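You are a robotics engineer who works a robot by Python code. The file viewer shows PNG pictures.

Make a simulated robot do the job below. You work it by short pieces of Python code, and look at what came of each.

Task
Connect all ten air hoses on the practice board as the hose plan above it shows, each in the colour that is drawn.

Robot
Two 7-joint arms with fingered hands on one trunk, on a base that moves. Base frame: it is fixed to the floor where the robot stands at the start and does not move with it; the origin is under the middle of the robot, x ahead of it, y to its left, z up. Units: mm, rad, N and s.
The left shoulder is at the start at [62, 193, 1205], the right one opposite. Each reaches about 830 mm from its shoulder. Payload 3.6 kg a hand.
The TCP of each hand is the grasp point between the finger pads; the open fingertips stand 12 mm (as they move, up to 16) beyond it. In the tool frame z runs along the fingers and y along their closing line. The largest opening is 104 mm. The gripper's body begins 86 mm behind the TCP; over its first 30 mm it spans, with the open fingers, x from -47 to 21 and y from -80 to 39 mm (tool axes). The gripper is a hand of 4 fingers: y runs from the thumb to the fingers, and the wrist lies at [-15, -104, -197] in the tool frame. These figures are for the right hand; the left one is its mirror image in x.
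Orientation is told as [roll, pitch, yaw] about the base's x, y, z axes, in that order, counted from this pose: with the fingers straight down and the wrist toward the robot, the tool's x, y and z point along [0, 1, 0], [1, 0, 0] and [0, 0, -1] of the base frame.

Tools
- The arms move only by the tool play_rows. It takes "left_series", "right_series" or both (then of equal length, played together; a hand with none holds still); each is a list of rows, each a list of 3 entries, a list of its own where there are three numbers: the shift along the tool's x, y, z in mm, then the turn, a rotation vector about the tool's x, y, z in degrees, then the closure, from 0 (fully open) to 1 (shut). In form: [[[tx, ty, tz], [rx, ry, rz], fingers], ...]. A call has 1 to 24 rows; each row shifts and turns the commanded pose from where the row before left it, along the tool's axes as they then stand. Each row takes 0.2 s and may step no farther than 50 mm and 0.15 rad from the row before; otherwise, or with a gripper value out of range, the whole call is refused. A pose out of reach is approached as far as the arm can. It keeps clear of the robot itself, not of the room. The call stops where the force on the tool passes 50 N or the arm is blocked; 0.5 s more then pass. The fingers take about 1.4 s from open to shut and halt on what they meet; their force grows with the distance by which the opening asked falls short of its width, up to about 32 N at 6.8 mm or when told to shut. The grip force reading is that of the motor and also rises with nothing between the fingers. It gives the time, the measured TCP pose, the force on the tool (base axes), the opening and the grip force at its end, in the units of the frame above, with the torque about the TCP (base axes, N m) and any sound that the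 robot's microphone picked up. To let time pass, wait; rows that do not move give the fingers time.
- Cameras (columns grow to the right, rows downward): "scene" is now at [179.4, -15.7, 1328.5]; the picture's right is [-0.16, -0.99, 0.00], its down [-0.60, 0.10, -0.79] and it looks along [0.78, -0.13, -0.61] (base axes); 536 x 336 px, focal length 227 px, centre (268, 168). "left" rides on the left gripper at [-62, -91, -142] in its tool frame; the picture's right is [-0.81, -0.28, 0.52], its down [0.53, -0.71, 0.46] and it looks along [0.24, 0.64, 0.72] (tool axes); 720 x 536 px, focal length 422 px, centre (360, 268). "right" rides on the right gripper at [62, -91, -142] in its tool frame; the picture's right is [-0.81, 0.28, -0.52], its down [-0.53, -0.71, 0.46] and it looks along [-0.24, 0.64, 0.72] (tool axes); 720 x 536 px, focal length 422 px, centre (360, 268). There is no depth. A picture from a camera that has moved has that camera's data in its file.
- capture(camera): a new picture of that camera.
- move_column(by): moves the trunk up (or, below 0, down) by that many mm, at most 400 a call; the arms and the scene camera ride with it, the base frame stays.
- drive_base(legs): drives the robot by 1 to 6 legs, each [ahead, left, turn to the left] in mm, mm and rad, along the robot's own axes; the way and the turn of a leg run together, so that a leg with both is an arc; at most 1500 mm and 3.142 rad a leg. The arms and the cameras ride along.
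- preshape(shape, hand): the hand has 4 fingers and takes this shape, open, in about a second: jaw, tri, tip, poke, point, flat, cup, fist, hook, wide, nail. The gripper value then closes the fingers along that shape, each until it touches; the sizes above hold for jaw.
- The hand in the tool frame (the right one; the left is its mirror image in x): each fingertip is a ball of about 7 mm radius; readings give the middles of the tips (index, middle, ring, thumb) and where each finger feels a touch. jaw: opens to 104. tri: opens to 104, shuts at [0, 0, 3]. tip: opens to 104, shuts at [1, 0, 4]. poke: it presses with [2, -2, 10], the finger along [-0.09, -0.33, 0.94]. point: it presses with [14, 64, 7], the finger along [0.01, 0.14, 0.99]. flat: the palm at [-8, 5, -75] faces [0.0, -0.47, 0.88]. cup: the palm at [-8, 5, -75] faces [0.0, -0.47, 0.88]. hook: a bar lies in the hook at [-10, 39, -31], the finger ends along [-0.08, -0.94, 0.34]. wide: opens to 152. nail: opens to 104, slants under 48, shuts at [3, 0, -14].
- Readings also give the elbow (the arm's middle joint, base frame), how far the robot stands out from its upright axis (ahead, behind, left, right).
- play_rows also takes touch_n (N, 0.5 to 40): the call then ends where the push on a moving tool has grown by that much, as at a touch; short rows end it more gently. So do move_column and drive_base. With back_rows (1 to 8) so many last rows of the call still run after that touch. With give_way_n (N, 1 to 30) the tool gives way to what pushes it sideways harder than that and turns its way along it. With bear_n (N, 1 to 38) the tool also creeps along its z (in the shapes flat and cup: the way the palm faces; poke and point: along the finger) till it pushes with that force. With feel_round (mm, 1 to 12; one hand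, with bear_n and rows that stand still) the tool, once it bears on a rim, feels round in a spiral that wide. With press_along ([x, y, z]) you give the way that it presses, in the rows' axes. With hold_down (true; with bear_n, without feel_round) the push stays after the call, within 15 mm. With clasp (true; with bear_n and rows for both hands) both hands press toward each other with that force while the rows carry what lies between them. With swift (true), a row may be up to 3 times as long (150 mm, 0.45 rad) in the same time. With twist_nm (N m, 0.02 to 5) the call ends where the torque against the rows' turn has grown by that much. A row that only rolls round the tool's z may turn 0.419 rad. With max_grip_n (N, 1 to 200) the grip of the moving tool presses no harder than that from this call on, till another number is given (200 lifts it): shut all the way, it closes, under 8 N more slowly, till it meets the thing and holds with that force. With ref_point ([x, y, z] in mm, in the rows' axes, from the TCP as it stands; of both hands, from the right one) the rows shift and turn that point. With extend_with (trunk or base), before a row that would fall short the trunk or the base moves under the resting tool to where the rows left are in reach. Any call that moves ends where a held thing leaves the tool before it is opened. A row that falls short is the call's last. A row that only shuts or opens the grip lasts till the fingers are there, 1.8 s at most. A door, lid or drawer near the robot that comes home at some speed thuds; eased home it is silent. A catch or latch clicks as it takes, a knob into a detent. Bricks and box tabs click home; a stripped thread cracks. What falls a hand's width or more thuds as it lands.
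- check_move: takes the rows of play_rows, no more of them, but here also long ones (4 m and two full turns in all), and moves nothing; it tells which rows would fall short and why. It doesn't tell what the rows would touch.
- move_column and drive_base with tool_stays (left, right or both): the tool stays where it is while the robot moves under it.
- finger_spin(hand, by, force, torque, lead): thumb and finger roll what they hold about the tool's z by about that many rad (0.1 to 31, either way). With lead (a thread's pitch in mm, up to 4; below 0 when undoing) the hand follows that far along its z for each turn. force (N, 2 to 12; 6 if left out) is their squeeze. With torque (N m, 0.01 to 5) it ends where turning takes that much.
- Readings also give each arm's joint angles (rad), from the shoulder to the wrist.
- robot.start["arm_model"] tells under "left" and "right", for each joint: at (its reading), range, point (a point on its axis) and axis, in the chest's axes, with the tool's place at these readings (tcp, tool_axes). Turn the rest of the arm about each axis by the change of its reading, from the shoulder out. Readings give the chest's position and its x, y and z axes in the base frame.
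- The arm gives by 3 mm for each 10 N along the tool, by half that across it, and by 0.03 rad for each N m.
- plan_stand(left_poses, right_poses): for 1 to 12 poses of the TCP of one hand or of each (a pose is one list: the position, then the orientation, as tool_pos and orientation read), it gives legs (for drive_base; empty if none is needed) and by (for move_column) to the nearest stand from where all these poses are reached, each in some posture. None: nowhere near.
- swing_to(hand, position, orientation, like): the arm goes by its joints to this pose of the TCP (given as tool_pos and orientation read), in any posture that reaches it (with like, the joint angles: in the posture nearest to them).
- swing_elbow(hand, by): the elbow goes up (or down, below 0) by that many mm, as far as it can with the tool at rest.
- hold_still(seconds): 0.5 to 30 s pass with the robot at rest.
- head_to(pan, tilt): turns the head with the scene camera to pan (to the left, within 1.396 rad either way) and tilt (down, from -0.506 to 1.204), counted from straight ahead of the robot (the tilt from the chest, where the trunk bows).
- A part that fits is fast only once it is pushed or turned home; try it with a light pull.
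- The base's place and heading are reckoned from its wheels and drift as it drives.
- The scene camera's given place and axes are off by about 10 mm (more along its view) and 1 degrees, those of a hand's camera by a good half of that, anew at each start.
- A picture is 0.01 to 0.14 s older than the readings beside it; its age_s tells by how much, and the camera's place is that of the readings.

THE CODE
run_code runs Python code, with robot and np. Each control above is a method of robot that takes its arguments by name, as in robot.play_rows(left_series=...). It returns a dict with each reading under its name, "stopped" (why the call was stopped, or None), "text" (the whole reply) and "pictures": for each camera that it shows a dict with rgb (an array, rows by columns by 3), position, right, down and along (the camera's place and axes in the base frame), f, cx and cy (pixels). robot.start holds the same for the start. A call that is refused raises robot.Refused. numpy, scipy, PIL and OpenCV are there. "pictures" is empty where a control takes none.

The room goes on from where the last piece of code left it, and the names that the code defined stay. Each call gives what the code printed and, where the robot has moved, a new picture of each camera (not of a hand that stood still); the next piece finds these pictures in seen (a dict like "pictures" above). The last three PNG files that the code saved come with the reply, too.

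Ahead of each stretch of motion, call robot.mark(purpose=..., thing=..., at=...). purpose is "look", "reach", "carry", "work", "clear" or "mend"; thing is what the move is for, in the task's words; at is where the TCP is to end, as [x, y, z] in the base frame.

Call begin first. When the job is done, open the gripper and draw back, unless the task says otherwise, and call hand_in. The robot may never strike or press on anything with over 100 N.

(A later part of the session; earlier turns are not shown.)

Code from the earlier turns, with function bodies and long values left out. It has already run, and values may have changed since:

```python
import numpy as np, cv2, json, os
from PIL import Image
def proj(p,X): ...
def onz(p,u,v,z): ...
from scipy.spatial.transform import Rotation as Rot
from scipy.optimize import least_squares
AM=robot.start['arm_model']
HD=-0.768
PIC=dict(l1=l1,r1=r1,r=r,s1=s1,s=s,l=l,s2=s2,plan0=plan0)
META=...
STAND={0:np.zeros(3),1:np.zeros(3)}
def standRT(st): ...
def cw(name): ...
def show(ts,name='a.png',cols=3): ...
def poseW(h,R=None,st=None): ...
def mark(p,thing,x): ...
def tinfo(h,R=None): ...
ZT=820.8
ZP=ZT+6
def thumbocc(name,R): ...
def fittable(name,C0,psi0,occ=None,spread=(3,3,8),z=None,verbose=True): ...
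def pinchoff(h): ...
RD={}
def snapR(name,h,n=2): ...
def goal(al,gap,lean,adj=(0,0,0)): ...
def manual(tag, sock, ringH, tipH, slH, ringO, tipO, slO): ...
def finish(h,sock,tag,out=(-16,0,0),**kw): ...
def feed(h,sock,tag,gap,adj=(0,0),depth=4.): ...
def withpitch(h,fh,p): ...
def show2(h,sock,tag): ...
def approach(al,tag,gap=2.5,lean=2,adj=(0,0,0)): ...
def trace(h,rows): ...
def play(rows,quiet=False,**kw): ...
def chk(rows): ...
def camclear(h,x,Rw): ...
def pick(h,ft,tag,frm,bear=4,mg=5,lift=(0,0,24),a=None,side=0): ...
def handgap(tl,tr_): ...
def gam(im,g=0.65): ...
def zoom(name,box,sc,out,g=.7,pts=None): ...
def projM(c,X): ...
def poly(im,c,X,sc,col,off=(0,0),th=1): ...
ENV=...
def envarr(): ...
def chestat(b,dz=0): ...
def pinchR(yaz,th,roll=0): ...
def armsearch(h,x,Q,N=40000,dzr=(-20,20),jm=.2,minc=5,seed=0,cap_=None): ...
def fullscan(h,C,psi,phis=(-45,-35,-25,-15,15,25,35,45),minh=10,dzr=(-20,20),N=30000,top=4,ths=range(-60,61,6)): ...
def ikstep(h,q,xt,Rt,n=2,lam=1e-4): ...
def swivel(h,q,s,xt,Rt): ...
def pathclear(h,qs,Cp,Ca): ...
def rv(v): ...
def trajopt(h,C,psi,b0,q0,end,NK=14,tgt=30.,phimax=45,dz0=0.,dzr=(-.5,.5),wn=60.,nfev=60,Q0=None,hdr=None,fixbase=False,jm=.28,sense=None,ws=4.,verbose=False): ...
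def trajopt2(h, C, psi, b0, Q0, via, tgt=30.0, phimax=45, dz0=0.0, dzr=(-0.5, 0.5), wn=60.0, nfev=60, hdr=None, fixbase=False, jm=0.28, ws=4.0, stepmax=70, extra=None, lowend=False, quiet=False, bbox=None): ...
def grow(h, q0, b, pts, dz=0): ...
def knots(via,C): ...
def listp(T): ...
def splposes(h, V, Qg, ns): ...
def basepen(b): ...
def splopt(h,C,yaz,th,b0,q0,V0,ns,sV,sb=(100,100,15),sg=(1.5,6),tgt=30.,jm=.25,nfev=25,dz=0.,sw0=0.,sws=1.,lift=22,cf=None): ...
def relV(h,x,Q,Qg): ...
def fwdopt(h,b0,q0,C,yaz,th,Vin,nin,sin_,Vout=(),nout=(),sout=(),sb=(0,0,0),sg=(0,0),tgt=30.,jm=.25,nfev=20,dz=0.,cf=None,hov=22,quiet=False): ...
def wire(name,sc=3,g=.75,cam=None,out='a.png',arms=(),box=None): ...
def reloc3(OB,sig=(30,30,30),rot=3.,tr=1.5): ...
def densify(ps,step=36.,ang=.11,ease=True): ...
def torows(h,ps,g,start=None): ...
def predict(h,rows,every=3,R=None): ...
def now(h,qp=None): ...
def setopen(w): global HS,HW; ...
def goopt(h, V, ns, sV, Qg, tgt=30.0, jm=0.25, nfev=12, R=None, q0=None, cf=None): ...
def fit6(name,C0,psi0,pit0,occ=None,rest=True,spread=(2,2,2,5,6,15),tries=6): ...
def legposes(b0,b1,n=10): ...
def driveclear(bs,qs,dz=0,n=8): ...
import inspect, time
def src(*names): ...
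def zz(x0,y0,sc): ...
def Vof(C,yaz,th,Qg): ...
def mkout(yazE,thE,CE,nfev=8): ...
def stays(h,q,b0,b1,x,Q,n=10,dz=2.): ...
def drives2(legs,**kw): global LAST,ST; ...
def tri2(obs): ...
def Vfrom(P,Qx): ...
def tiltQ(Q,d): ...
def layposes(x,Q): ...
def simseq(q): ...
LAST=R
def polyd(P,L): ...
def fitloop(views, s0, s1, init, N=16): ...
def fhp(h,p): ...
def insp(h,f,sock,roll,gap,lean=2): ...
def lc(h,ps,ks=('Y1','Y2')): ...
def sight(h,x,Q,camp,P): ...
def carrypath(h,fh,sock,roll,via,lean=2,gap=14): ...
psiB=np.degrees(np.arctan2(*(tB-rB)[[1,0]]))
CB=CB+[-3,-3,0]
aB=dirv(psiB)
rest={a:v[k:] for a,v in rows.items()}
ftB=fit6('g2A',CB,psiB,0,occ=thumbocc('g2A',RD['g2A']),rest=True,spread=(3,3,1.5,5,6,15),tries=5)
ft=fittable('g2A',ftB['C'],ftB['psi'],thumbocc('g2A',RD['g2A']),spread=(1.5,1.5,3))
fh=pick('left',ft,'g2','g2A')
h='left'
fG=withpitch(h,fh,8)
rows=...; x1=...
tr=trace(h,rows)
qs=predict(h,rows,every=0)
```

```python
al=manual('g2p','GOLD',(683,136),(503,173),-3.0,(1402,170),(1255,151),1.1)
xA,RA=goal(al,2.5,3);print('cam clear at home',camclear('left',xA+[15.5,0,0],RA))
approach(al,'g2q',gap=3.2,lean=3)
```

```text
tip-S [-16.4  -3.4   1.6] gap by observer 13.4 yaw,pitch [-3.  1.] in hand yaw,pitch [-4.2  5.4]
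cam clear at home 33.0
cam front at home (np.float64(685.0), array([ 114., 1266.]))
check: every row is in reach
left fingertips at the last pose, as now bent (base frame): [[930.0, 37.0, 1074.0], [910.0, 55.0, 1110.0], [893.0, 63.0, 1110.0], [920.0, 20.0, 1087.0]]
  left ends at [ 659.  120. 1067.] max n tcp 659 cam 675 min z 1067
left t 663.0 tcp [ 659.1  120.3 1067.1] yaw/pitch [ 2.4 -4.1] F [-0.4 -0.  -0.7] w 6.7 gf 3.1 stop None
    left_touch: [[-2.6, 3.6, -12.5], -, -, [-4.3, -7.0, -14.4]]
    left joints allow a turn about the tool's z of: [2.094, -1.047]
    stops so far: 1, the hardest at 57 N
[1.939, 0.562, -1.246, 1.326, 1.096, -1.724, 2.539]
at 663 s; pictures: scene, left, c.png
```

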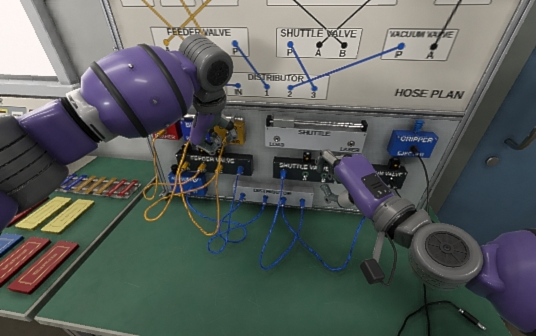

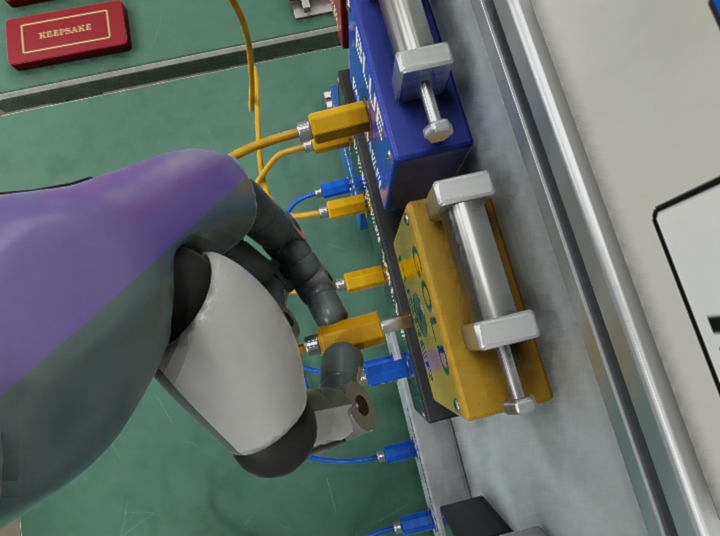

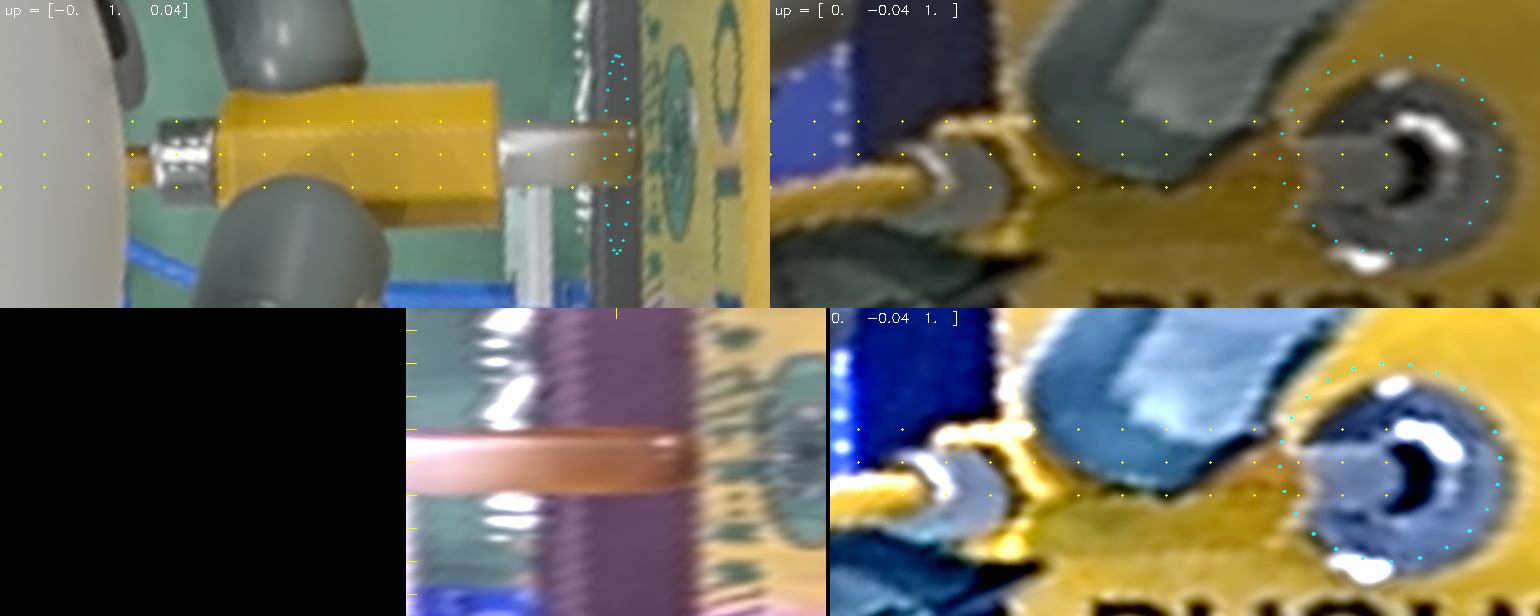

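```python
ims=feed('left','GOLD','g2r',3.5,(0.8,0.1))
```

```text
left t 664.8 tcp [ 665.   120.6 1068.4] yaw/pitch [ 2.4 -4.1] F [-2.1  0.5  0.4] w 6.8 gf 2.4 stop None
    left_touch: [[-3.5, 3.9, -13.0], -, -, [-2.8, -7.5, -14.8]]
    left joints allow a turn about the tool's z of: [2.094, -1.047]
    stops so far: 1, the hardest at 57 N
  tips W [ 661.6  135.  1075.2] [ 662.3  115.8 1088.3] tool [-3.2, 9.3, -12.9] [-3.1, -13.8, -15.0] M [ 0.02 -0.02  0.01]
at 665 s; pictures: scene, left, a.png
```

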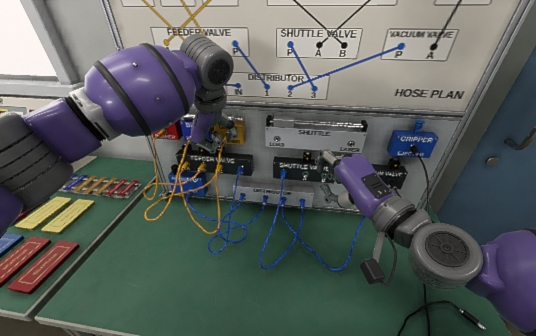

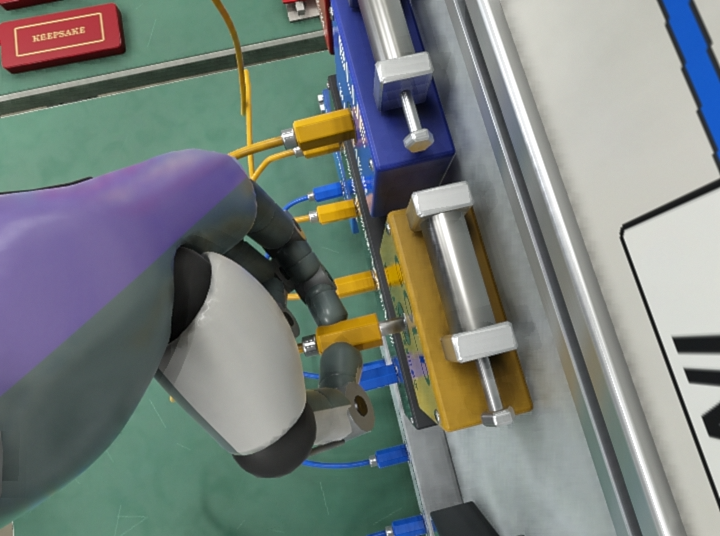

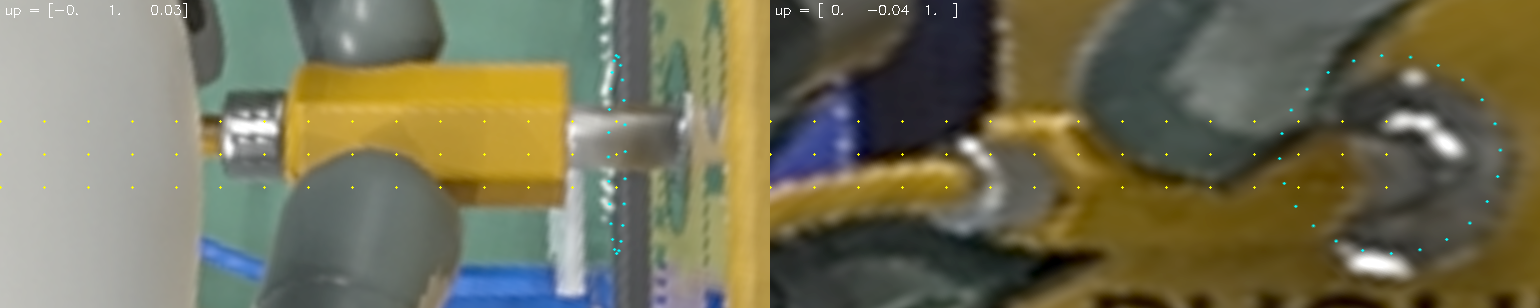

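```python
w=finish('left','GOLD','g2s',out=(-30,0,0),lat=(.1,.2),lean=3,d=19,tn=20);print(w)
```

```text
left t 668.6 tcp [ 679.8  121.  1067.8] yaw/pitch [ 3.7 -2.1] F [-17.9  -1.2  -2.3] w 6.0 gf 25.9 stop None
    left_touch: [[-5.1, 5.1, -10.2], -, -, [-3.6, -7.3, -13.2]]
    left joints allow a turn about the tool's z of: [3.665, -0.873]
    heard: snap
    stops so far: 1, the hardest at 57 N
  tips W [ 675.9  134.8 1076.4] [ 673.1  117.8 1086.9] tool [-3.8, 7.9, -14.2] [-0.3, -11.8, -16.7] M [-0.02 -0.12  0.12]
left t 669.8 tcp [ 675.   120.7 1066.2] yaw/pitch [ 3.6 -1.8] F [ 8.1 -1.7 -0.3] w 5.0 gf 25.9 stop None
    left_touch: [[-4.2, 4.1, -12.3], -, -, [-4.6, -6.6, -13.2]]
    left joints allow a turn about the tool's z of: [3.84, -1.047]
    stops so far: 1, the hardest at 57 N
  hand moved [-4.7 -0.3 -1.6]
(array([ 646.94,  135.71, 1092.2 ]), array([[-0.88, -0.07,  0.47],
       [-0.29,  0.86, -0.41],
       [-0.38, -0.5 , -0.78]]), 0.79)
at 671 s; pictures: scene, left, a.png
```

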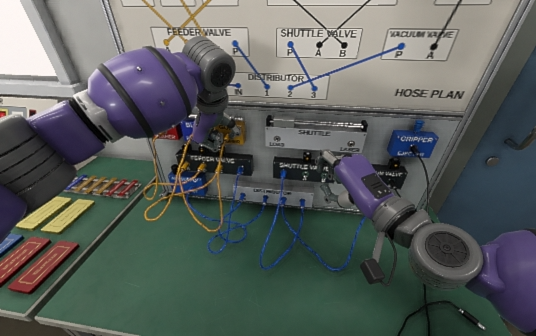

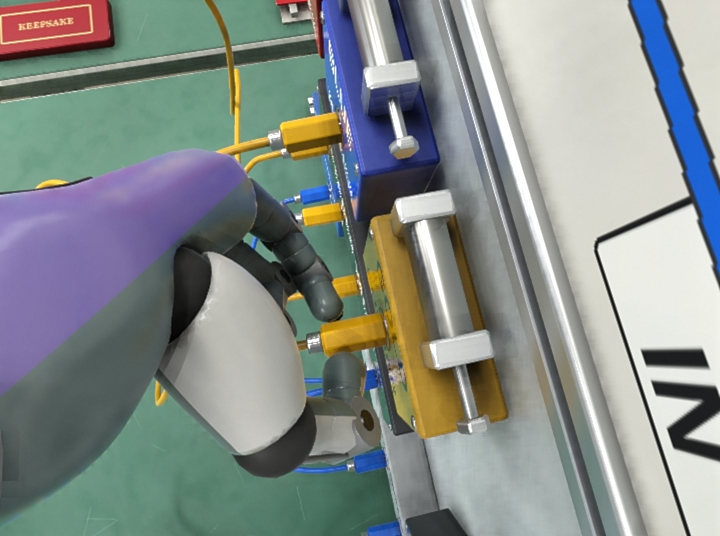

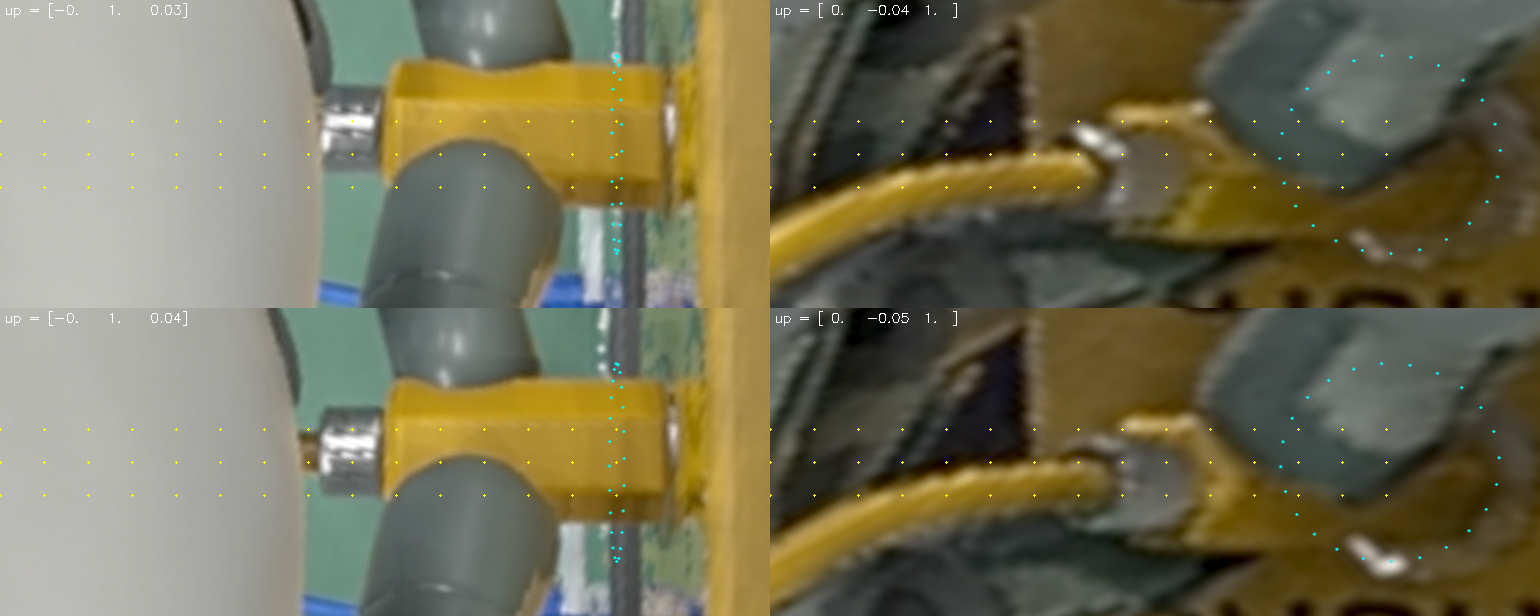

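```python
zoom('c20l',(480,320,660,400),8,'a.png',g=.6);zoom('c16l',(120,380,260,520),6,'b.png',g=.5)
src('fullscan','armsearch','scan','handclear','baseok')
```

```text
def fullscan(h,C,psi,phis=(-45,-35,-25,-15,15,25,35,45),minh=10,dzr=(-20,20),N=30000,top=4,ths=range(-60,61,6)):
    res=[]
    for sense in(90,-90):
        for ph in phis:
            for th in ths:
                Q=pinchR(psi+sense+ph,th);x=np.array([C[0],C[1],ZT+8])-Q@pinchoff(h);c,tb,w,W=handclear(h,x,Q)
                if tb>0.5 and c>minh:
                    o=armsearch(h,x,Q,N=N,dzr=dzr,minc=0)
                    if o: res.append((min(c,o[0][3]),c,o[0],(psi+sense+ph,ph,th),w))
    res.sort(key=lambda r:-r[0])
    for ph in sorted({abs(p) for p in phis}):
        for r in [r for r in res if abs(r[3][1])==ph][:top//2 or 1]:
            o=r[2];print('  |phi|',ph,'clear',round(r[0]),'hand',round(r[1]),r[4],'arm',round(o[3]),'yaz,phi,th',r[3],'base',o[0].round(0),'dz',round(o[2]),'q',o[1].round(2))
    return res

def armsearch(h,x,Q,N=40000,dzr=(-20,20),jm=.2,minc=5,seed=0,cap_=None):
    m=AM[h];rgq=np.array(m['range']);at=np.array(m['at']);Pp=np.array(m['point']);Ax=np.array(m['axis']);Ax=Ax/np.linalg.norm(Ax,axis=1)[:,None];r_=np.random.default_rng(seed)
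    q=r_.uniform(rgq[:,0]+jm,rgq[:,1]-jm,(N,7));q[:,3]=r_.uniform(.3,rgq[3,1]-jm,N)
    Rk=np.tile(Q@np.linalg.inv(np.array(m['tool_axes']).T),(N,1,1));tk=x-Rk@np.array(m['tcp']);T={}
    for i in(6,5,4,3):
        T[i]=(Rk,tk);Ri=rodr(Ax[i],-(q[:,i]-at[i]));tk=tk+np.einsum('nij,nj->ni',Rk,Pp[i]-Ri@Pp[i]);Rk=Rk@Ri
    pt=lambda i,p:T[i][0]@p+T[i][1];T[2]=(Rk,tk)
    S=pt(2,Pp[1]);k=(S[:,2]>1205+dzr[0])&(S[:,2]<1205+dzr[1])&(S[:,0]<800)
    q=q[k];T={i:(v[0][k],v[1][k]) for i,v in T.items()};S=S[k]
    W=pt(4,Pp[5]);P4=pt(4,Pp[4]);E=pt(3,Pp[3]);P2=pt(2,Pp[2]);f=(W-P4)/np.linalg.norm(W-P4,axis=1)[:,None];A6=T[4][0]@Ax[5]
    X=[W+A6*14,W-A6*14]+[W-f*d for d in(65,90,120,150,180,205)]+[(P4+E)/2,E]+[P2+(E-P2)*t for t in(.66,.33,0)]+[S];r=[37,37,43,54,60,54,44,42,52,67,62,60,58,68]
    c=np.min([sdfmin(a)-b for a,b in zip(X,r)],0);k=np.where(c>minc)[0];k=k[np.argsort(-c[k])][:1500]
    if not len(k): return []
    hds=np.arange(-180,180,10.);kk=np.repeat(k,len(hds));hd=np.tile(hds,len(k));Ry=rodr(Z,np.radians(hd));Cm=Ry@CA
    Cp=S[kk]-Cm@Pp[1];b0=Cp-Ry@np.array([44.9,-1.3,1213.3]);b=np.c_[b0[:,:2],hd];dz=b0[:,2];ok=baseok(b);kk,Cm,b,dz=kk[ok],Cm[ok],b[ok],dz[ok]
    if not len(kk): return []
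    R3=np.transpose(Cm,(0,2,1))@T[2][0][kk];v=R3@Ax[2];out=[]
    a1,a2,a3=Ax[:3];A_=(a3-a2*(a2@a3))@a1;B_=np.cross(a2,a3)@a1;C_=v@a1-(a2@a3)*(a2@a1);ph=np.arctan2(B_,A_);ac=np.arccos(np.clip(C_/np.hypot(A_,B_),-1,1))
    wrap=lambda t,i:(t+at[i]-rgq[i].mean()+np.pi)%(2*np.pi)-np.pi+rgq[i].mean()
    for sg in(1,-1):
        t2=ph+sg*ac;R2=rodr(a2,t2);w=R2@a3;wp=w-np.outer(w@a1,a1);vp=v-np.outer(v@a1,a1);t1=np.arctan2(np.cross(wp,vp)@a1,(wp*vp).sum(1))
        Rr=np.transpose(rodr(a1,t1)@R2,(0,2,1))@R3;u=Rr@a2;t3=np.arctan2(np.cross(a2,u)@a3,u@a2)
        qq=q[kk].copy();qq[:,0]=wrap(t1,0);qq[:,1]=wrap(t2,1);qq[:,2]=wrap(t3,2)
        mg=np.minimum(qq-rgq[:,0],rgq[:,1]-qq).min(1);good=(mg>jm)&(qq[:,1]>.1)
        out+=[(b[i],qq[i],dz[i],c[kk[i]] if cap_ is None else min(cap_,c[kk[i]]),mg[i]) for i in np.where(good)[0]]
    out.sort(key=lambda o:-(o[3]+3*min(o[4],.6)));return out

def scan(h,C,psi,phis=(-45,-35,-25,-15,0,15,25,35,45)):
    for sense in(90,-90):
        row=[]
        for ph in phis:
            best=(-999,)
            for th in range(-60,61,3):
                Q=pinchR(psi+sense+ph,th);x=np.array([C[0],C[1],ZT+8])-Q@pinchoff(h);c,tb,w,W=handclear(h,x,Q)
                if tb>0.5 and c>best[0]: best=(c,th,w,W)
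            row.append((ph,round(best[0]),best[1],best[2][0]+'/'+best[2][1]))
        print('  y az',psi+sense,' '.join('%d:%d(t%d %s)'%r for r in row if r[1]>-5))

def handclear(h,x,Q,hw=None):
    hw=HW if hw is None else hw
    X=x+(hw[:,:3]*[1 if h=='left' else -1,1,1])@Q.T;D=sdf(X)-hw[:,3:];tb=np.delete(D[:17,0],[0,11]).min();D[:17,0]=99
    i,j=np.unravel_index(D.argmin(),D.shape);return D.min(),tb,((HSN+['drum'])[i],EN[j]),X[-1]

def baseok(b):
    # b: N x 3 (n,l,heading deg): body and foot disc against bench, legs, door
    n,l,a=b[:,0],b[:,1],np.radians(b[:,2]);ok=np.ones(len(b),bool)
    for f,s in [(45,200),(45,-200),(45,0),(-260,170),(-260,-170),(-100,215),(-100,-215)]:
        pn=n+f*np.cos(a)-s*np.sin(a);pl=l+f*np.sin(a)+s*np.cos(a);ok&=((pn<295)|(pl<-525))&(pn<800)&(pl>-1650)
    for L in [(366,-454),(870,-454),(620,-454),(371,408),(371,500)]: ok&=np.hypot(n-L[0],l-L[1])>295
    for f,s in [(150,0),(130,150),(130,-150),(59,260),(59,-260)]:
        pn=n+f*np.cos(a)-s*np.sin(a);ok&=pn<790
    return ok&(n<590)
at 671 s; pictures: a.png, b.png
```

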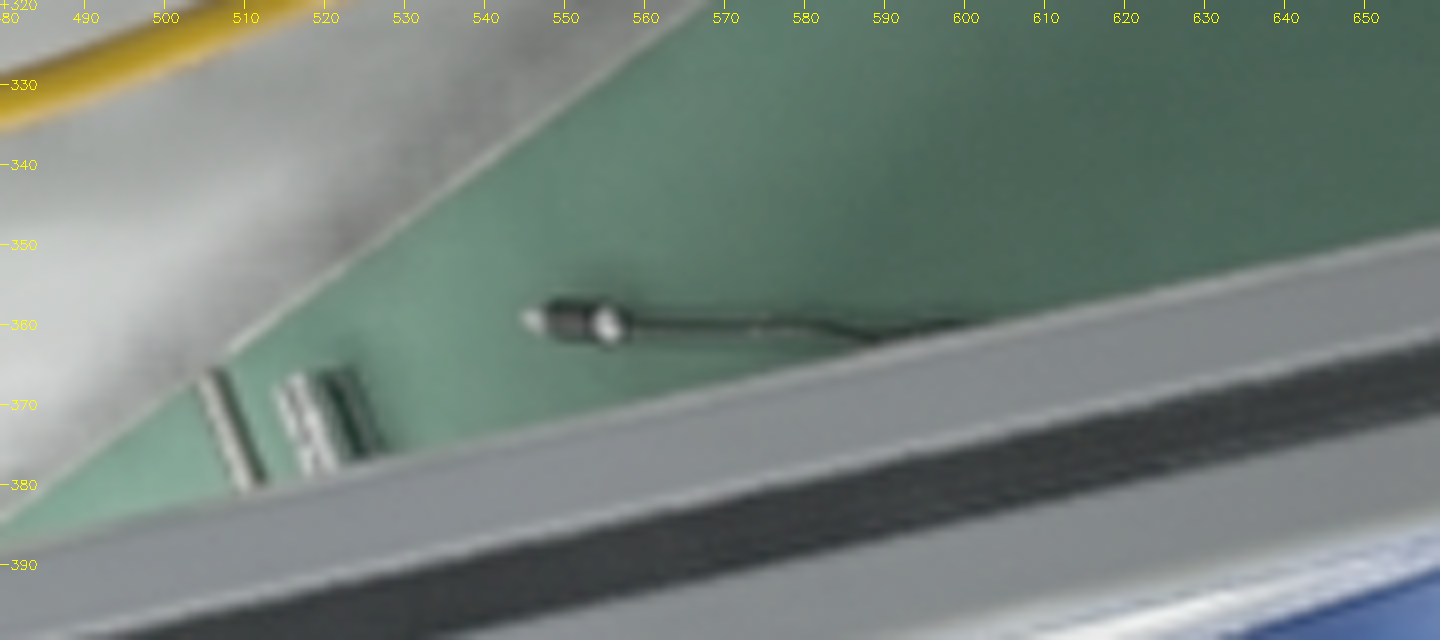

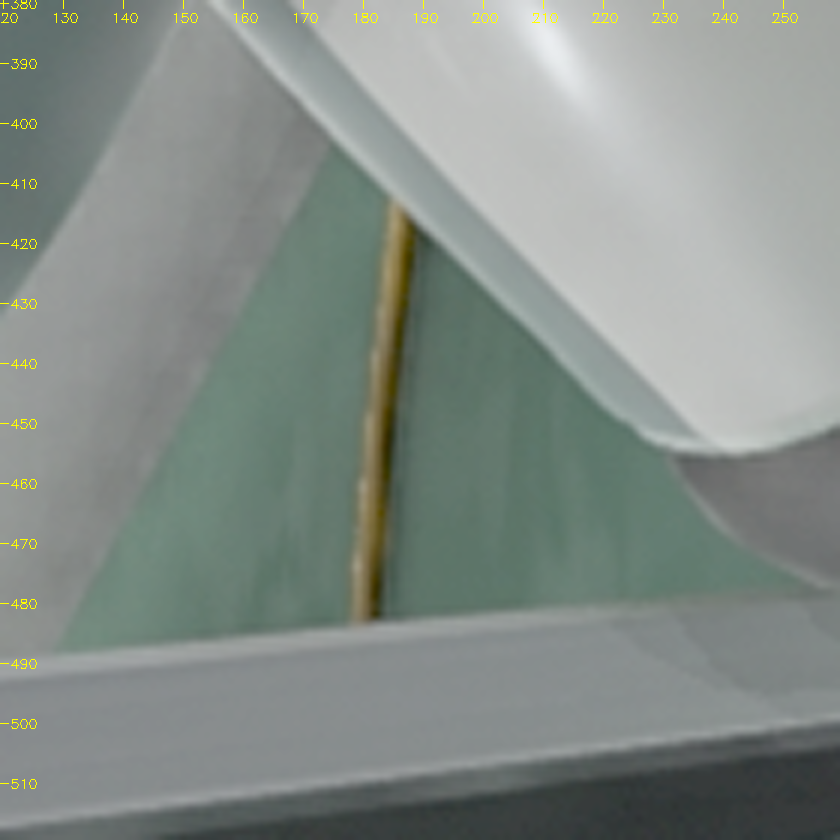

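```python
c=cw('c20l');print('plug',onz(c,551,359.5,ZP),'tip',onz(c,545.5,359.3,ZP),'hose',onz(c,575,360,ZT+2),onz(c,590,361.5,ZT+2),'rail end',onz(c,516,366.5,ZT+20))
def envwire(name,keys,sc=2,g=.8,out='a.png',box=None,lmax=1150):
    c=cw(name);im=cv2.resize(gam(c['rgb'],g),None,fx=sc,fy=sc,interpolation=cv2.INTER_CUBIC)
    for k in keys:
        lo,hi=np.array(ENV[k],float);hi=np.minimum(hi,[912,lmax,1600])
        for i in range(3):
            for s in(0,1):
                for t in(0,1):
                    a=lo.copy();j,m=[q for q in range(3) if q!=i];a[j]=(lo,hi)[s][j];a[m]=(lo,hi)[t][m];b=a.copy();b[i]=hi[i]
                    X=np.linspace(a,b,30);uv,z=projM(c,X);X=X[z>25]
                    if len(X)>1: poly(im,c,X,sc,(255,0,255))
    if box: im=im[box[1]*sc:box[3]*sc,box[0]*sc:box[2]*sc]
    Image.fromarray(im).save(out)
envwire('c22l',['sill','winframe','card','tray','lids'],out='a.png');envwire('d0s',['sill','winframe','card','tray','lids','footL'],sc=5,out='b.png',box=(0,0,200,280))
```

```text
plug [863.47 233.32 826.8 ] tip [870.37 254.34 826.8 ] hose [838.29 157.05 822.8 ] [822.1  113.92 822.8 ] rail end [890.86 374.95 840.8 ]
at 671 s; pictures: a.png, b.png
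```

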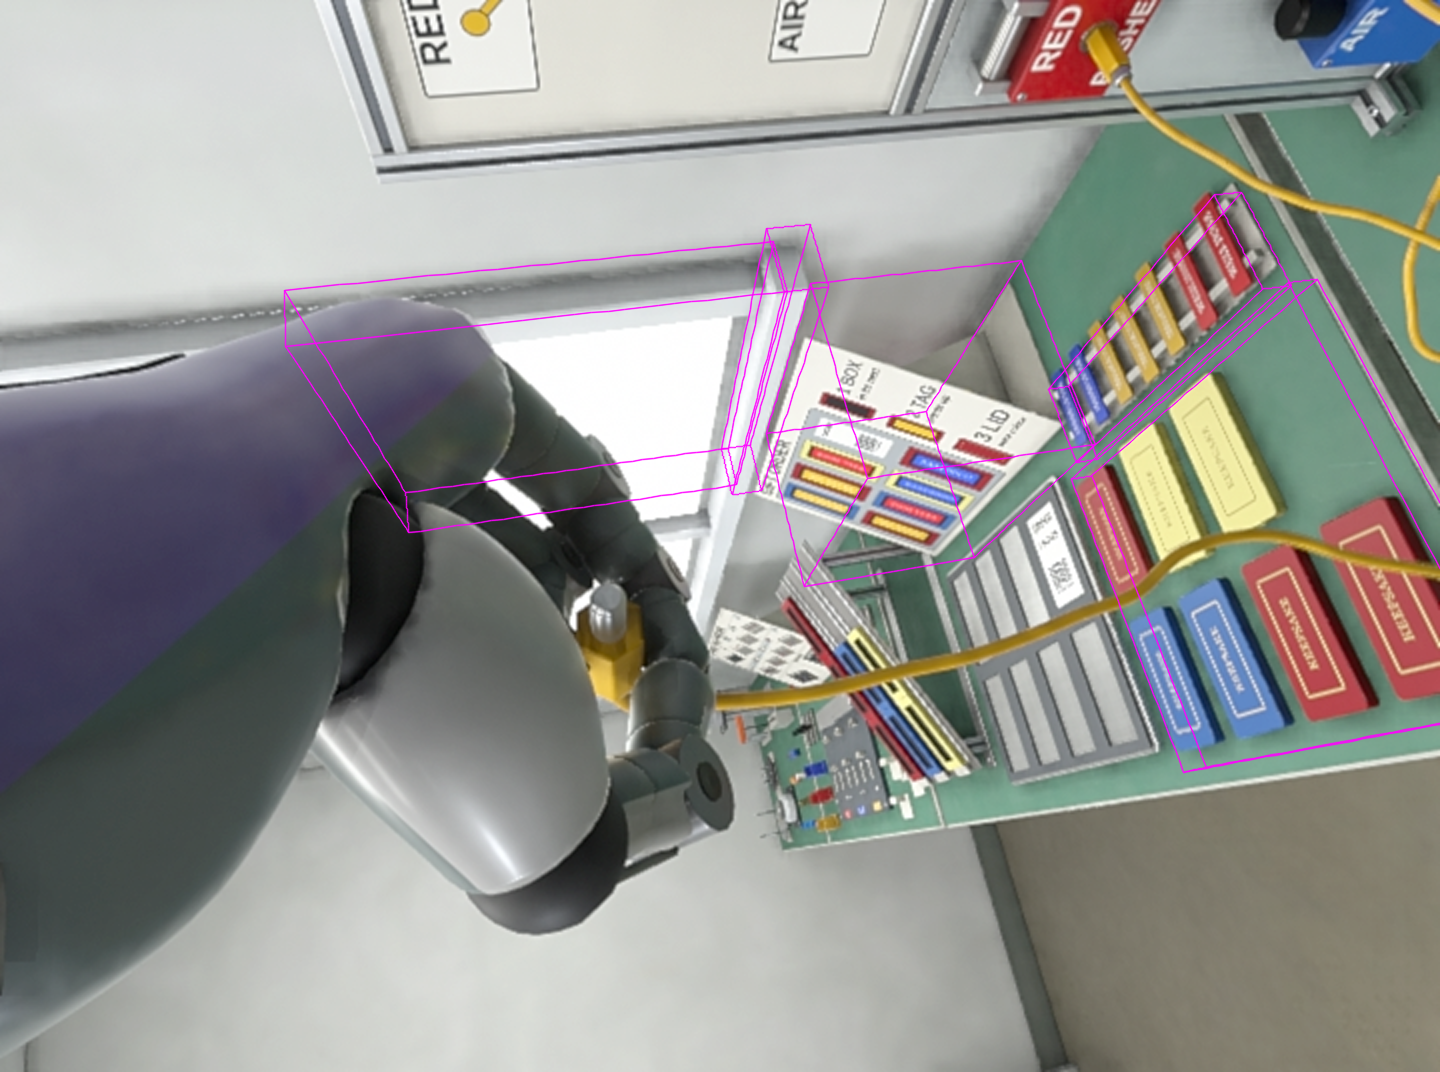

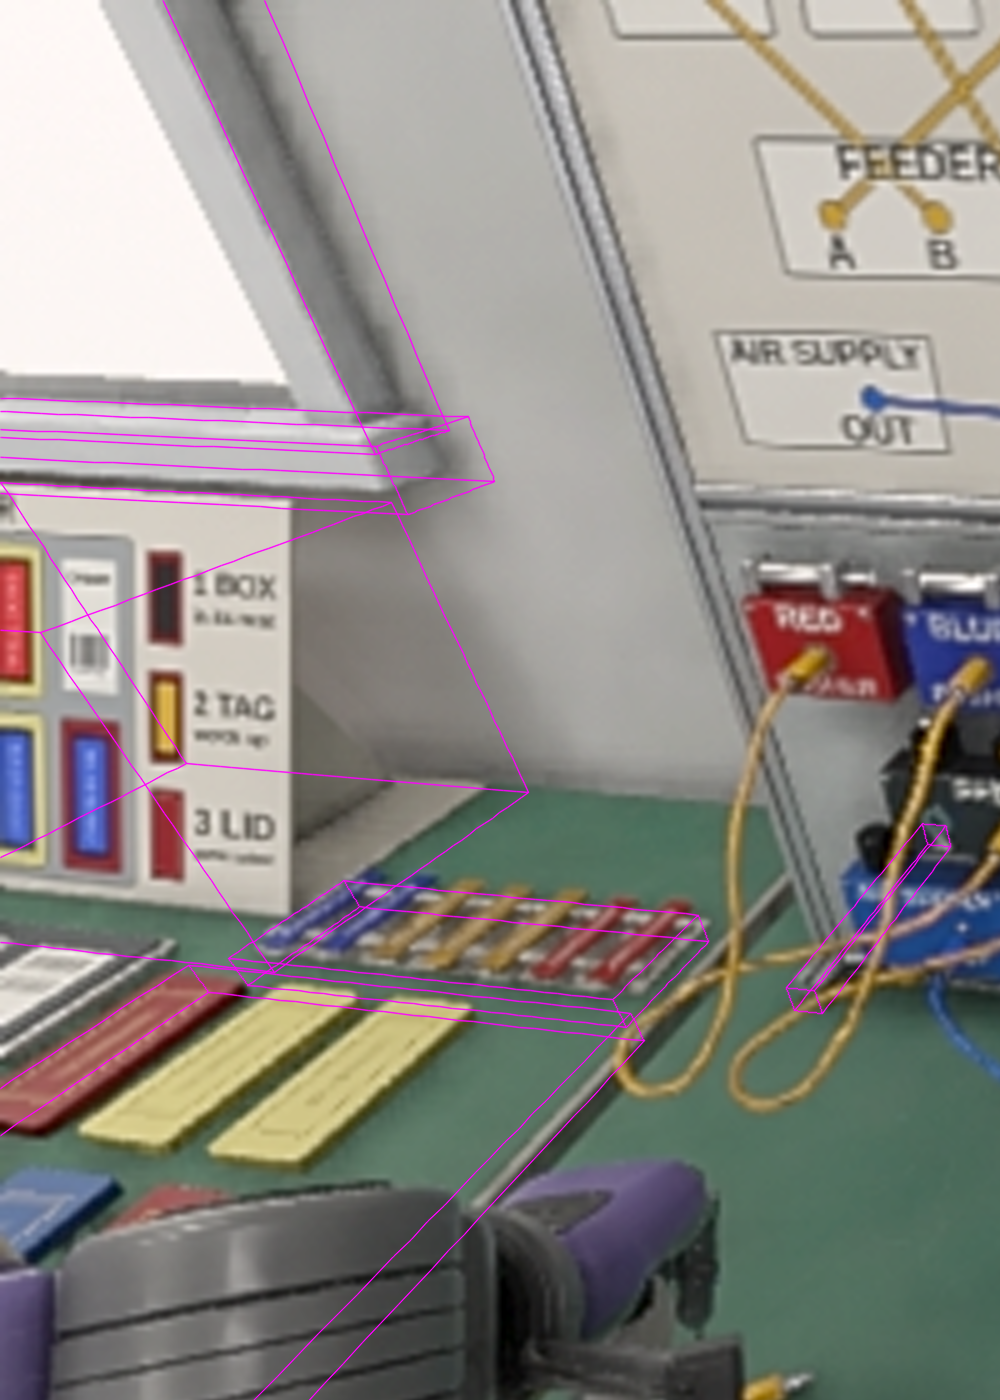

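```python
ENV['tray']=((660,495,ZT),(765,780,845));ENV['loopY']=((470,110,900),(686,350,1100));envarr();setopen(30)
t0=time.time();KA=np.array([817,250,ZP]);KB=np.array([861.5,239,ZP])
for nm,C in(('A',KA),('B',KB)):
    print(nm);RS=fullscan('right',C,72,phis=(-35,-25,-15,0,15,25),minh=12,dzr=(-20,90),N=20000,top=4,ths=range(-60,61,8));globals()['RS'+nm]=RS;print(round(time.time()-t0))
```

```text
A
  |phi| 15 clear 19 hand 23 ('cam', 'bench') arm 19 yaz,phi,th (-33, -15, 52) base [160. 740.  20.] dz -16 q [ 1.48  0.3   1.48  0.62 -2.17 -0.75  0.28]
  |phi| 25 clear 15 hand 19 ('back1', 'wall') arm 15 yaz,phi,th (-43, -25, 52) base [246. 776.   0.] dz -5 q [ 1.65  0.11  2.02  0.38  0.06  0.91 -2.47]
3
B
3
at 671 s; pictures: none, as the robot has not moved
```

```python
t0=time.time()
for hh in('right','left'):
  for nm,C in(('A',KA),('B',KB)):
    print(hh,nm);RS=fullscan(hh,C,72,phis=(-50,-42,-35,-28,-21,-14,-7,0,7,14,21,28,35,42),minh=10,dzr=(-120,95),N=80000,top=4,ths=range(-60,61,4));globals()['RS'+hh[0]+nm]=RS;print(round(time.time()-t0))
```

```text
right A
  |phi| 7 clear 12 hand 12 ('cam', 'bench') arm 19 yaz,phi,th (-25, -7, 56) base [ 73. 657.  80.] dz -92 q [-0.42  1.39 -1.48  0.49  2.59 -0.53  0.51]
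  |phi| 14 clear 23 hand 23 ('cam', 'bench') arm 31 yaz,phi,th (-32, -14, 52) base [216. 791.  10.] dz -69 q [ 1.92  0.14  2.17  0.99 -0.2   0.4  -2.54]
  |phi| 14 clear 20 hand 20 ('drum', 'board') arm 23 yaz,phi,th (-32, -14, 48) base [216. 788.  10.] dz -51 q [ 1.91  0.15  2.19  0.99 -0.13  0.35 -2.56]
  |phi| 21 clear 21 hand 21 ('back1', 'wall') arm 32 yaz,phi,th (-39, -21, 52) base [211. 803.  10.] dz -67 q [ 1.79  0.21  1.98  0.72  0.2   0.65 -2.71]
  |phi| 21 clear 12 hand 12 ('cam', 'bench') arm 39 yaz,phi,th (-39, -21, 56) base [250. 868.   0.] dz -103 q [ 1.86  0.19  2.06  0.59 -0.04  0.7  -2.71]
  |phi| 28 clear 20 hand 20 ('back1', 'wall') arm 27 yaz,phi,th (-46, -28, 48) base [170. 737.  20.] dz -117 q [ 1.87  0.27  1.86  0.79  0.43  0.83 -2.79]
  |phi| 28 clear 18 hand 18 ('back1', 'wall') arm 33 yaz,phi,th (-46, -28, 52) base [213. 769.  10.] dz -107 q [ 1.82  0.1   1.8   0.79  0.43  0.83 -2.79]
  |phi| 35 clear 18 hand 23 ('cam', 'wall') arm 18 yaz,phi,th (-53, -35, 40) base [183. 729.  20.] dz -106 q [ 1.68  0.24  1.46  0.86 -2.02 -1.01  0.21]
  |phi| 35 clear 15 hand 19 ('cam', 'wall') arm 15 yaz,phi,th (-53, -35, 44) base [240. 818.   0.] dz -109 q [ 1.83  0.2   1.8   0.39  0.47  1.03 -2.67]
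57
right B
79
left A
83
left B
84
at 671 s; pictures: none, as the robot has not moved
```

```python
out=[]
for k in RD:
    if k not in PIC or k not in META: continue
    R_=RD[k];st=META[k][1];xx,yy,a=R_['robot x, y, heading'];Rm,t=standRT(STAND[st]);p=Rm@np.array([xx,yy,0])+t;hd=a-HD+STAND[st][2]
    c=cw(k);P=p+Rot.from_euler('z',hd).apply([0,0,820.]);z=(P-c['position'])@c['along']
    if z>50:
        u,v=proj(c,P);H,W_=c['rgb'].shape[:2]
        if -60<u<W_+60 and -60<v<H+60: out.append((k,META[k][0],round(u),round(v),round(z)))
print(out)
A=[]
for k,R_ in RD.items():
    xx,yy,a=R_['robot x, y, heading'];cp=np.array(R_['chest position']);ax=np.array(R_['chest axes']);d=cp[:2]-[xx,yy];A.append((cp[2],np.degrees(np.arcsin(-ax[0][2])),np.hypot(*d),R_['trunk travel left (down, up)'][1]))
A=np.array(A);print(np.unique(A.round(1),axis=0)[::12]);print(robot.start['chest position'],robot.start['chest axes'],robot.start['stands out'])
```

```text
[]
[[1210.2   25.    46.3  101. ]
 [1212.6   24.9   45.3  100. ]
 [1212.8   24.9   45.7  101. ]
 [1213.2   24.9   45.8  101. ]
 [1213.5   24.7   42.9   99. ]
 [1213.8   24.8   44.   100. ]
 [1214.    24.8   46.3   99. ]
 [1214.4   24.8   44.1  100. ]
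 [1214.5   24.7   44.4   99. ]
 [1214.8   24.8   45.3  100. ]
 [1215.5   24.6   46.    99. ]
 [1215.8   24.6   44.5   98. ]
 [1216.    24.7   40.    98. ]
 [1216.1   24.7   43.    99. ]
 [1216.7   24.6   40.6   98. ]]
[44.1, 0.6, 1213.3] [[0.9074, 0.0, -0.4204], [0.0, 1.0, 0.0], [0.4204, 0.0, 0.9074]] [509.0, 260.0, 449.0, 295.0]
at 671 s; pictures: none, as the robot has not moved
```

```python
h='right';Qk=pinchR(-33,51);xk=np.array([817,250,ZT+8])-Qk@pinchoff(h)
for dzr in((-12,12),(-60,-30),(-120,-80)):
    o=[]
    for sd in range(3): o+=armsearch(h,xk,Qk,N=300000,dzr=dzr,minc=8,seed=sd)
    print('dz',dzr,len(o));G_={}
    for r in o:
        key=(int(r[0][2]//20*20),int(np.sign(r[1][2])),int(np.sign(r[1][5])))
        sc=min(r[3],30)+25*min(r[4],.5)-max(0,r[0][0]-170)*.1
        if key not in G_ or sc>G_[key][0]: G_[key]=(sc,r)
    for key in sorted(G_):
        r=G_[key][1];print('  ',key,'base',r[0].round(0),'dz',round(r[2]),'clear',round(r[3]),'margin',round(r[4],2),'q',r[1].round(2))
print(np.array(AM['right']['range']).round(2).tolist(),np.round(LAST['right_joint angles'],2))
```

```text
dz (-12, 12) 151
   (0, 1, -1) base [185. 738.  10.] dz -5 clear 14 margin 0.53 q [ 1.52  0.13  1.49  0.57 -2.33 -0.76  0.38]
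   (0, 1, 1) base [205. 782.  10.] dz -8 clear 23 margin 0.36 q [ 1.66  0.18  1.96  0.68  0.23  0.56 -2.64]
   (20, 1, -1) base [153. 728.  30.] dz 7 clear 22 margin 0.22 q [ 1.52  0.46  1.94  0.67 -2.64 -0.59  0.43]
   (20, 1, 1) base [149. 738.  30.] dz -8 clear 23 margin 0.36 q [ 1.62  0.51  2.09  0.68  0.23  0.56 -2.64]
   (40, 1, -1) base [131. 700.  40.] dz 7 clear 22 margin 0.22 q [ 1.47  0.61  2.04  0.67 -2.64 -0.59  0.43]
   (40, 1, 1) base [128. 710.  40.] dz -8 clear 23 margin 0.36 q [ 1.57  0.67  2.18  0.68  0.23  0.56 -2.64]
   (60, 1, -1) base [ 90. 592.  60.] dz 3 clear 15 margin 0.65 q [ 1.16  0.76  1.9   0.68 -2.04 -0.78  0.28]
   (60, 1, 1) base [ 88. 588.  60.] dz 0 clear 17 margin 0.32 q [ 1.37  0.83  2.22  0.68  0.49  0.67 -2.68]
dz (-60, -30) 509
   (0, 1, -1) base [203. 819.  10.] dz -57 clear 28 margin 0.53 q [ 1.64  0.21  1.65  0.73 -2.33 -0.59  0.12]
   (0, 1, 1) base [214. 817.  10.] dz -59 clear 29 margin 0.38 q [ 1.88  0.23  2.18  0.85 -0.15  0.44 -2.59]
   (20, 1, -1) base [147. 775.  30.] dz -57 clear 28 margin 0.53 q [ 1.59  0.53  1.79  0.73 -2.33 -0.59  0.12]
   (20, 1, 1) base [156. 779.  30.] dz -51 clear 28 margin 0.33 q [ 1.78  0.6   2.19  0.77  0.01  0.47 -2.67]
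   (40, 1, -1) base [126. 747.  40.] dz -57 clear 28 margin 0.53 q [ 1.54  0.69  1.88  0.73 -2.33 -0.59  0.12]
   (40, 1, 1) base [125. 686.  40.] dz -47 clear 25 margin 0.33 q [ 1.83  0.61  2.24  0.9  -0.11  0.5  -2.53]
   (60, -1, 1) base [ 89. 674.  70.] dz -46 clear 12 margin 0.28 q [ 0.41  1.34 -2.25  0.31 -0.51  0.7  -2.58]
   (60, 1, -1) base [ 94. 629.  60.] dz -59 clear 28 margin 0.48 q [ 1.48  0.86  2.07  0.88 -2.38 -0.59  0.14]
   (60, 1, 1) base [ 98. 620.  60.] dz -47 clear 25 margin 0.22 q [ 1.75  0.95  2.34  0.9  -0.11  0.5  -2.53]
   (80, -1, -1) base [ 79. 623.  80.] dz -60 clear 11 margin 0.23 q [-0.19  1.34 -1.62  0.35  2.63 -0.72  0.56]
   (80, -1, 1) base [ 84. 616.  80.] dz -52 clear 15 margin 0.44 q [ 0.09  1.38 -2.04  0.48 -0.38  0.65 -2.56]
   (80, 1, -1) base [ 75. 483.  80.] dz -54 clear 20 margin 0.29 q [ 1.32  1.02  2.28  0.88 -2.46 -0.69  0.27]
   (80, 1, 1) base [ 74. 431.  80.] dz -59 clear 16 margin 0.25 q [ 1.54  0.96  2.21  0.95  0.49  0.71 -2.76]
dz (-120, -80) 1056
   (0, 1, -1) base [188. 810.  10.] dz -92 clear 26 margin 0.6 q [ 1.65  0.2   1.49  0.73 -2.14 -0.68  0.01]
   (0, 1, 1) base [210. 778.  10.] dz -92 clear 30 margin 0.39 q [ 1.99  0.1   2.17  1.04 -0.17  0.43 -2.59]
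   (20, 1, -1) base [147. 725.  30.] dz -93 clear 27 margin 0.53 q [ 1.73  0.34  1.78  1.01 -2.33 -0.55 -0.  ]
   (20, 1, 1) base [155. 734.  30.] dz -92 clear 30 margin 0.39 q [ 1.99  0.45  2.18  1.04 -0.17  0.43 -2.59]
   (40, -1, 1) base [110. 723.  50.] dz -107 clear 17 margin 0.23 q [-0.93  2.06 -0.74  0.85 -0.84  0.56 -2.36]
   (40, 1, -1) base [126. 696.  40.] dz -93 clear 27 margin 0.53 q [ 1.7   0.51  1.83  1.01 -2.33 -0.55 -0.  ]
   (40, 1, 1) base [131. 697.  40.] dz -118 clear 28 margin 0.37 q [ 2.12  0.62  2.2   1.1  -0.37  0.45 -2.5 ]
   (60, -1, -1) base [ 90. 640.  70.] dz -111 clear 22 margin 0.3 q [-0.83  1.81 -1.02  0.87  2.56 -0.53  0.67]
   (60, -1, 1) base [ 87. 630.  70.] dz -114 clear 23 margin 0.23 q [-0.92  1.85 -1.    0.88 -0.45  0.52 -2.53]
   (60, 1, -1) base [ 84. 672.  60.] dz -92 clear 26 margin 0.58 q [ 1.36  0.98  1.98  0.73 -2.14 -0.68  0.01]
   (60, 1, 1) base [ 87. 590.  70.] dz -114 clear 26 margin 0.43 q [ 2.12  1.15  2.12  1.01 -0.26  0.5  -2.57]
   (80, -1, -1) base [ 77. 594.  90.] dz -116 clear 21 margin 0.26 q [-0.32  1.28 -2.3   0.46 -2.55 -0.72  0.17]
   (80, -1, 1) base [ 89. 595.  80.] dz -114 clear 23 margin 0.48 q [-0.59  1.68 -1.34  0.88 -0.45  0.52 -2.53]
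   (80, 1, -1) base [ 76. 471.  80.] dz -104 clear 22 margin 0.56 q [ 1.36  0.94  2.    1.04 -2.1  -0.79  0.01]
   (80, 1, 1) base [ 89. 595.  80.] dz -114 clear 23 margin 0.41 q [ 2.55  1.46  1.8   0.88 -0.45  0.52 -2.53]
[[-1.15, 2.97], [-0.4, 2.57], [-2.57, 2.57], [0.03, 2.51], [-2.86, 2.86], [-2.01, 2.01], [-3.0, 3.0]] [ 1.71  0.96 -1.66  2.12 -0.75 -0.62  2.04]
at 671 s; pictures: none, as the robot has not moved
```

```python
def backopt(h,C,yaz,th,b0,q0,V0,ns,sV,sb=(60,60,12),sg=(1.5,2),ssw=.6,tgt=28.,jm=.28,nfev=18,dz=2.,cf=None,quiet=False):
    rgq=np.array(AM[h]['range']);C3=np.array([C[0],C[1],ZT+8]);V0=np.array(V0,float).reshape(-1,6)
    z0=np.r_[b0,yaz,th,0,V0.ravel()];sz=np.r_[sb,sg,ssw,np.ravel(np.array(sV,float)*np.ones_like(V0))].astype(float);fr_=sz>0
    def build(y):
        z=z0.copy();z[fr_]+=y*sz[fr_];b=z[:3];Cp,Ca=chestat(b,dz) if cf is None else cf;Qg=pinchR(z[3],z[4]);V=np.vstack([np.r_[C3,0,0,0],np.r_[C3+[0,0,18],0,0,0],z[6:].reshape(-1,6)])
        ps=splposes(h,V,Qg,[1]+list(ns));xt,Rt=Ca.T@(ps[0][0]-Cp),Ca.T@ps[0][1];q,e=ikstep(h,np.array(q0,float),xt,Rt,6);q,e=swivel(h,q,z[5],xt,Rt);qs=[];es=[]
        for x,Q in ps: q,e=ikstep(h,q,Ca.T@(x-Cp),Ca.T@Q,3);qs.append(q);es.append(e)
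        return dict(h=h,b=b,yaz=z[3],th=z[4],V=V,Qg=Qg,ps=ps,qs=np.array(qs),es=np.array(es),Cp=Cp,Ca=Ca,ns=[1]+list(ns),dz=dz)
    def res(y):
        T=build(y);qs=T['qs'];D,tb=pathclear(h,qs,T['Cp'],T['Ca']);D[:,:,0]+=8;D[:,:,1:3]+=6;hg=np.maximum(0,tgt-D.min(2));mg=np.minimum(qs-rgq[:,0],rgq[:,1]-qs);mg[:,3]-=.28*(qs[:,3]<1);mg[:,1]-=.25*(qs[:,1]<1)
        return np.r_[(hg**2/25+hg*.15).ravel(),40*np.maximum(0,jm-mg).ravel(),3*np.maximum(0,1-tb),2*np.maximum(0,T['es']-1.),(30*np.maximum(0,np.abs(np.diff(qs,axis=0))-.3)).ravel(),basepen(T['b'])*.5,y]
    y=np.zeros(fr_.sum())
    if nfev: y=least_squares(res,y,max_nfev=nfev,jac=lambda y:(lambda r0:np.array([(res(y+.02*e)-r0)/.02 for e in np.eye(len(y))]).T)(res(y))).x
    T=build(y);T['cost']=(res(y)**2).sum()/2;D,tb=pathclear(h,T['qs'],T['Cp'],T['Ca'])
    if not quiet: print('cost',round(T['cost']),'min clear',D[:,:,3:].min().round(1),'rail',D[:,:,1:3].min().round(1),'base',T['b'].round(0),'yaz,th',round(T['yaz']),round(T['th']),'qg',T['qs'][0].round(2),'qE',T['qs'][-1].round(2),'margin',np.minimum(T['qs']-rgq[:,0],rgq[:,1]-T['qs']).min().round(2))
    return T
h='right';setopen(26);t0=time.time()
V0=[[815,315,ZT+40,6,0,0],[812,385,ZT+52,14,0,3],[808,430,ZT+44,22,0,8]];sV=[[6,0,4,5,5,5]]*2+[[8,0,4,8,8,8]]
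TK={}
for nm,b0,q0 in[('a',(149,738,30),[1.62,.51,2.09,.68,.23,.56,-2.64]),('b',(131,700,40),[1.47,.61,2.04,.67,-2.64,-.59,.43]),('c',(88,588,60),[1.37,.83,2.22,.68,.49,.67,-2.68]),('d',(90,592,60),[1.16,.76,1.9,.68,-2.04,-.78,.28])]:
    print(nm,end=' ');TK[nm]=backopt(h,KA,-33,51,b0,q0,V0,[3,3,2],sV,nfev=14)
print(time.time()-t0)
```

```text
a cost 3 min clear 24.9 rail 20.0 base [149. 726.  31.] yaz,th -32 53 qg [ 1.6   0.5   2.14  0.68  0.12  0.56 -2.56] qE [ 2.07  0.12  2.29  1.35  0.13  0.31 -2.72] margin 0.28
b cost 2 min clear 24.7 rail 20.0 base [137. 693.  36.] yaz,th -32 53 qg [ 1.51  0.47  1.93  0.75 -2.58 -0.59  0.39] qE [ 2.09  0.17  2.26  1.41 -2.53 -0.27 -0.05] margin 0.28
c cost 5 min clear 24.2 rail 20.3 base [104. 636.  53.] yaz,th -31 54 qg [ 1.47  0.78  2.29  0.71  0.18  0.59 -2.58] qE [ 2.07  0.45  2.25  1.38  0.19  0.28 -2.72] margin 0.28
d cost 4 min clear 24.0 rail 20.0 base [105. 639.  52.] yaz,th -31 53 qg [ 1.37  0.72  2.07  0.71 -2.53 -0.62  0.39] qE [ 2.08  0.45  2.21  1.39 -2.5  -0.29 -0.07] margin 0.33
18.834190607070923
at 671 s; pictures: none, as the robot has not moved
```

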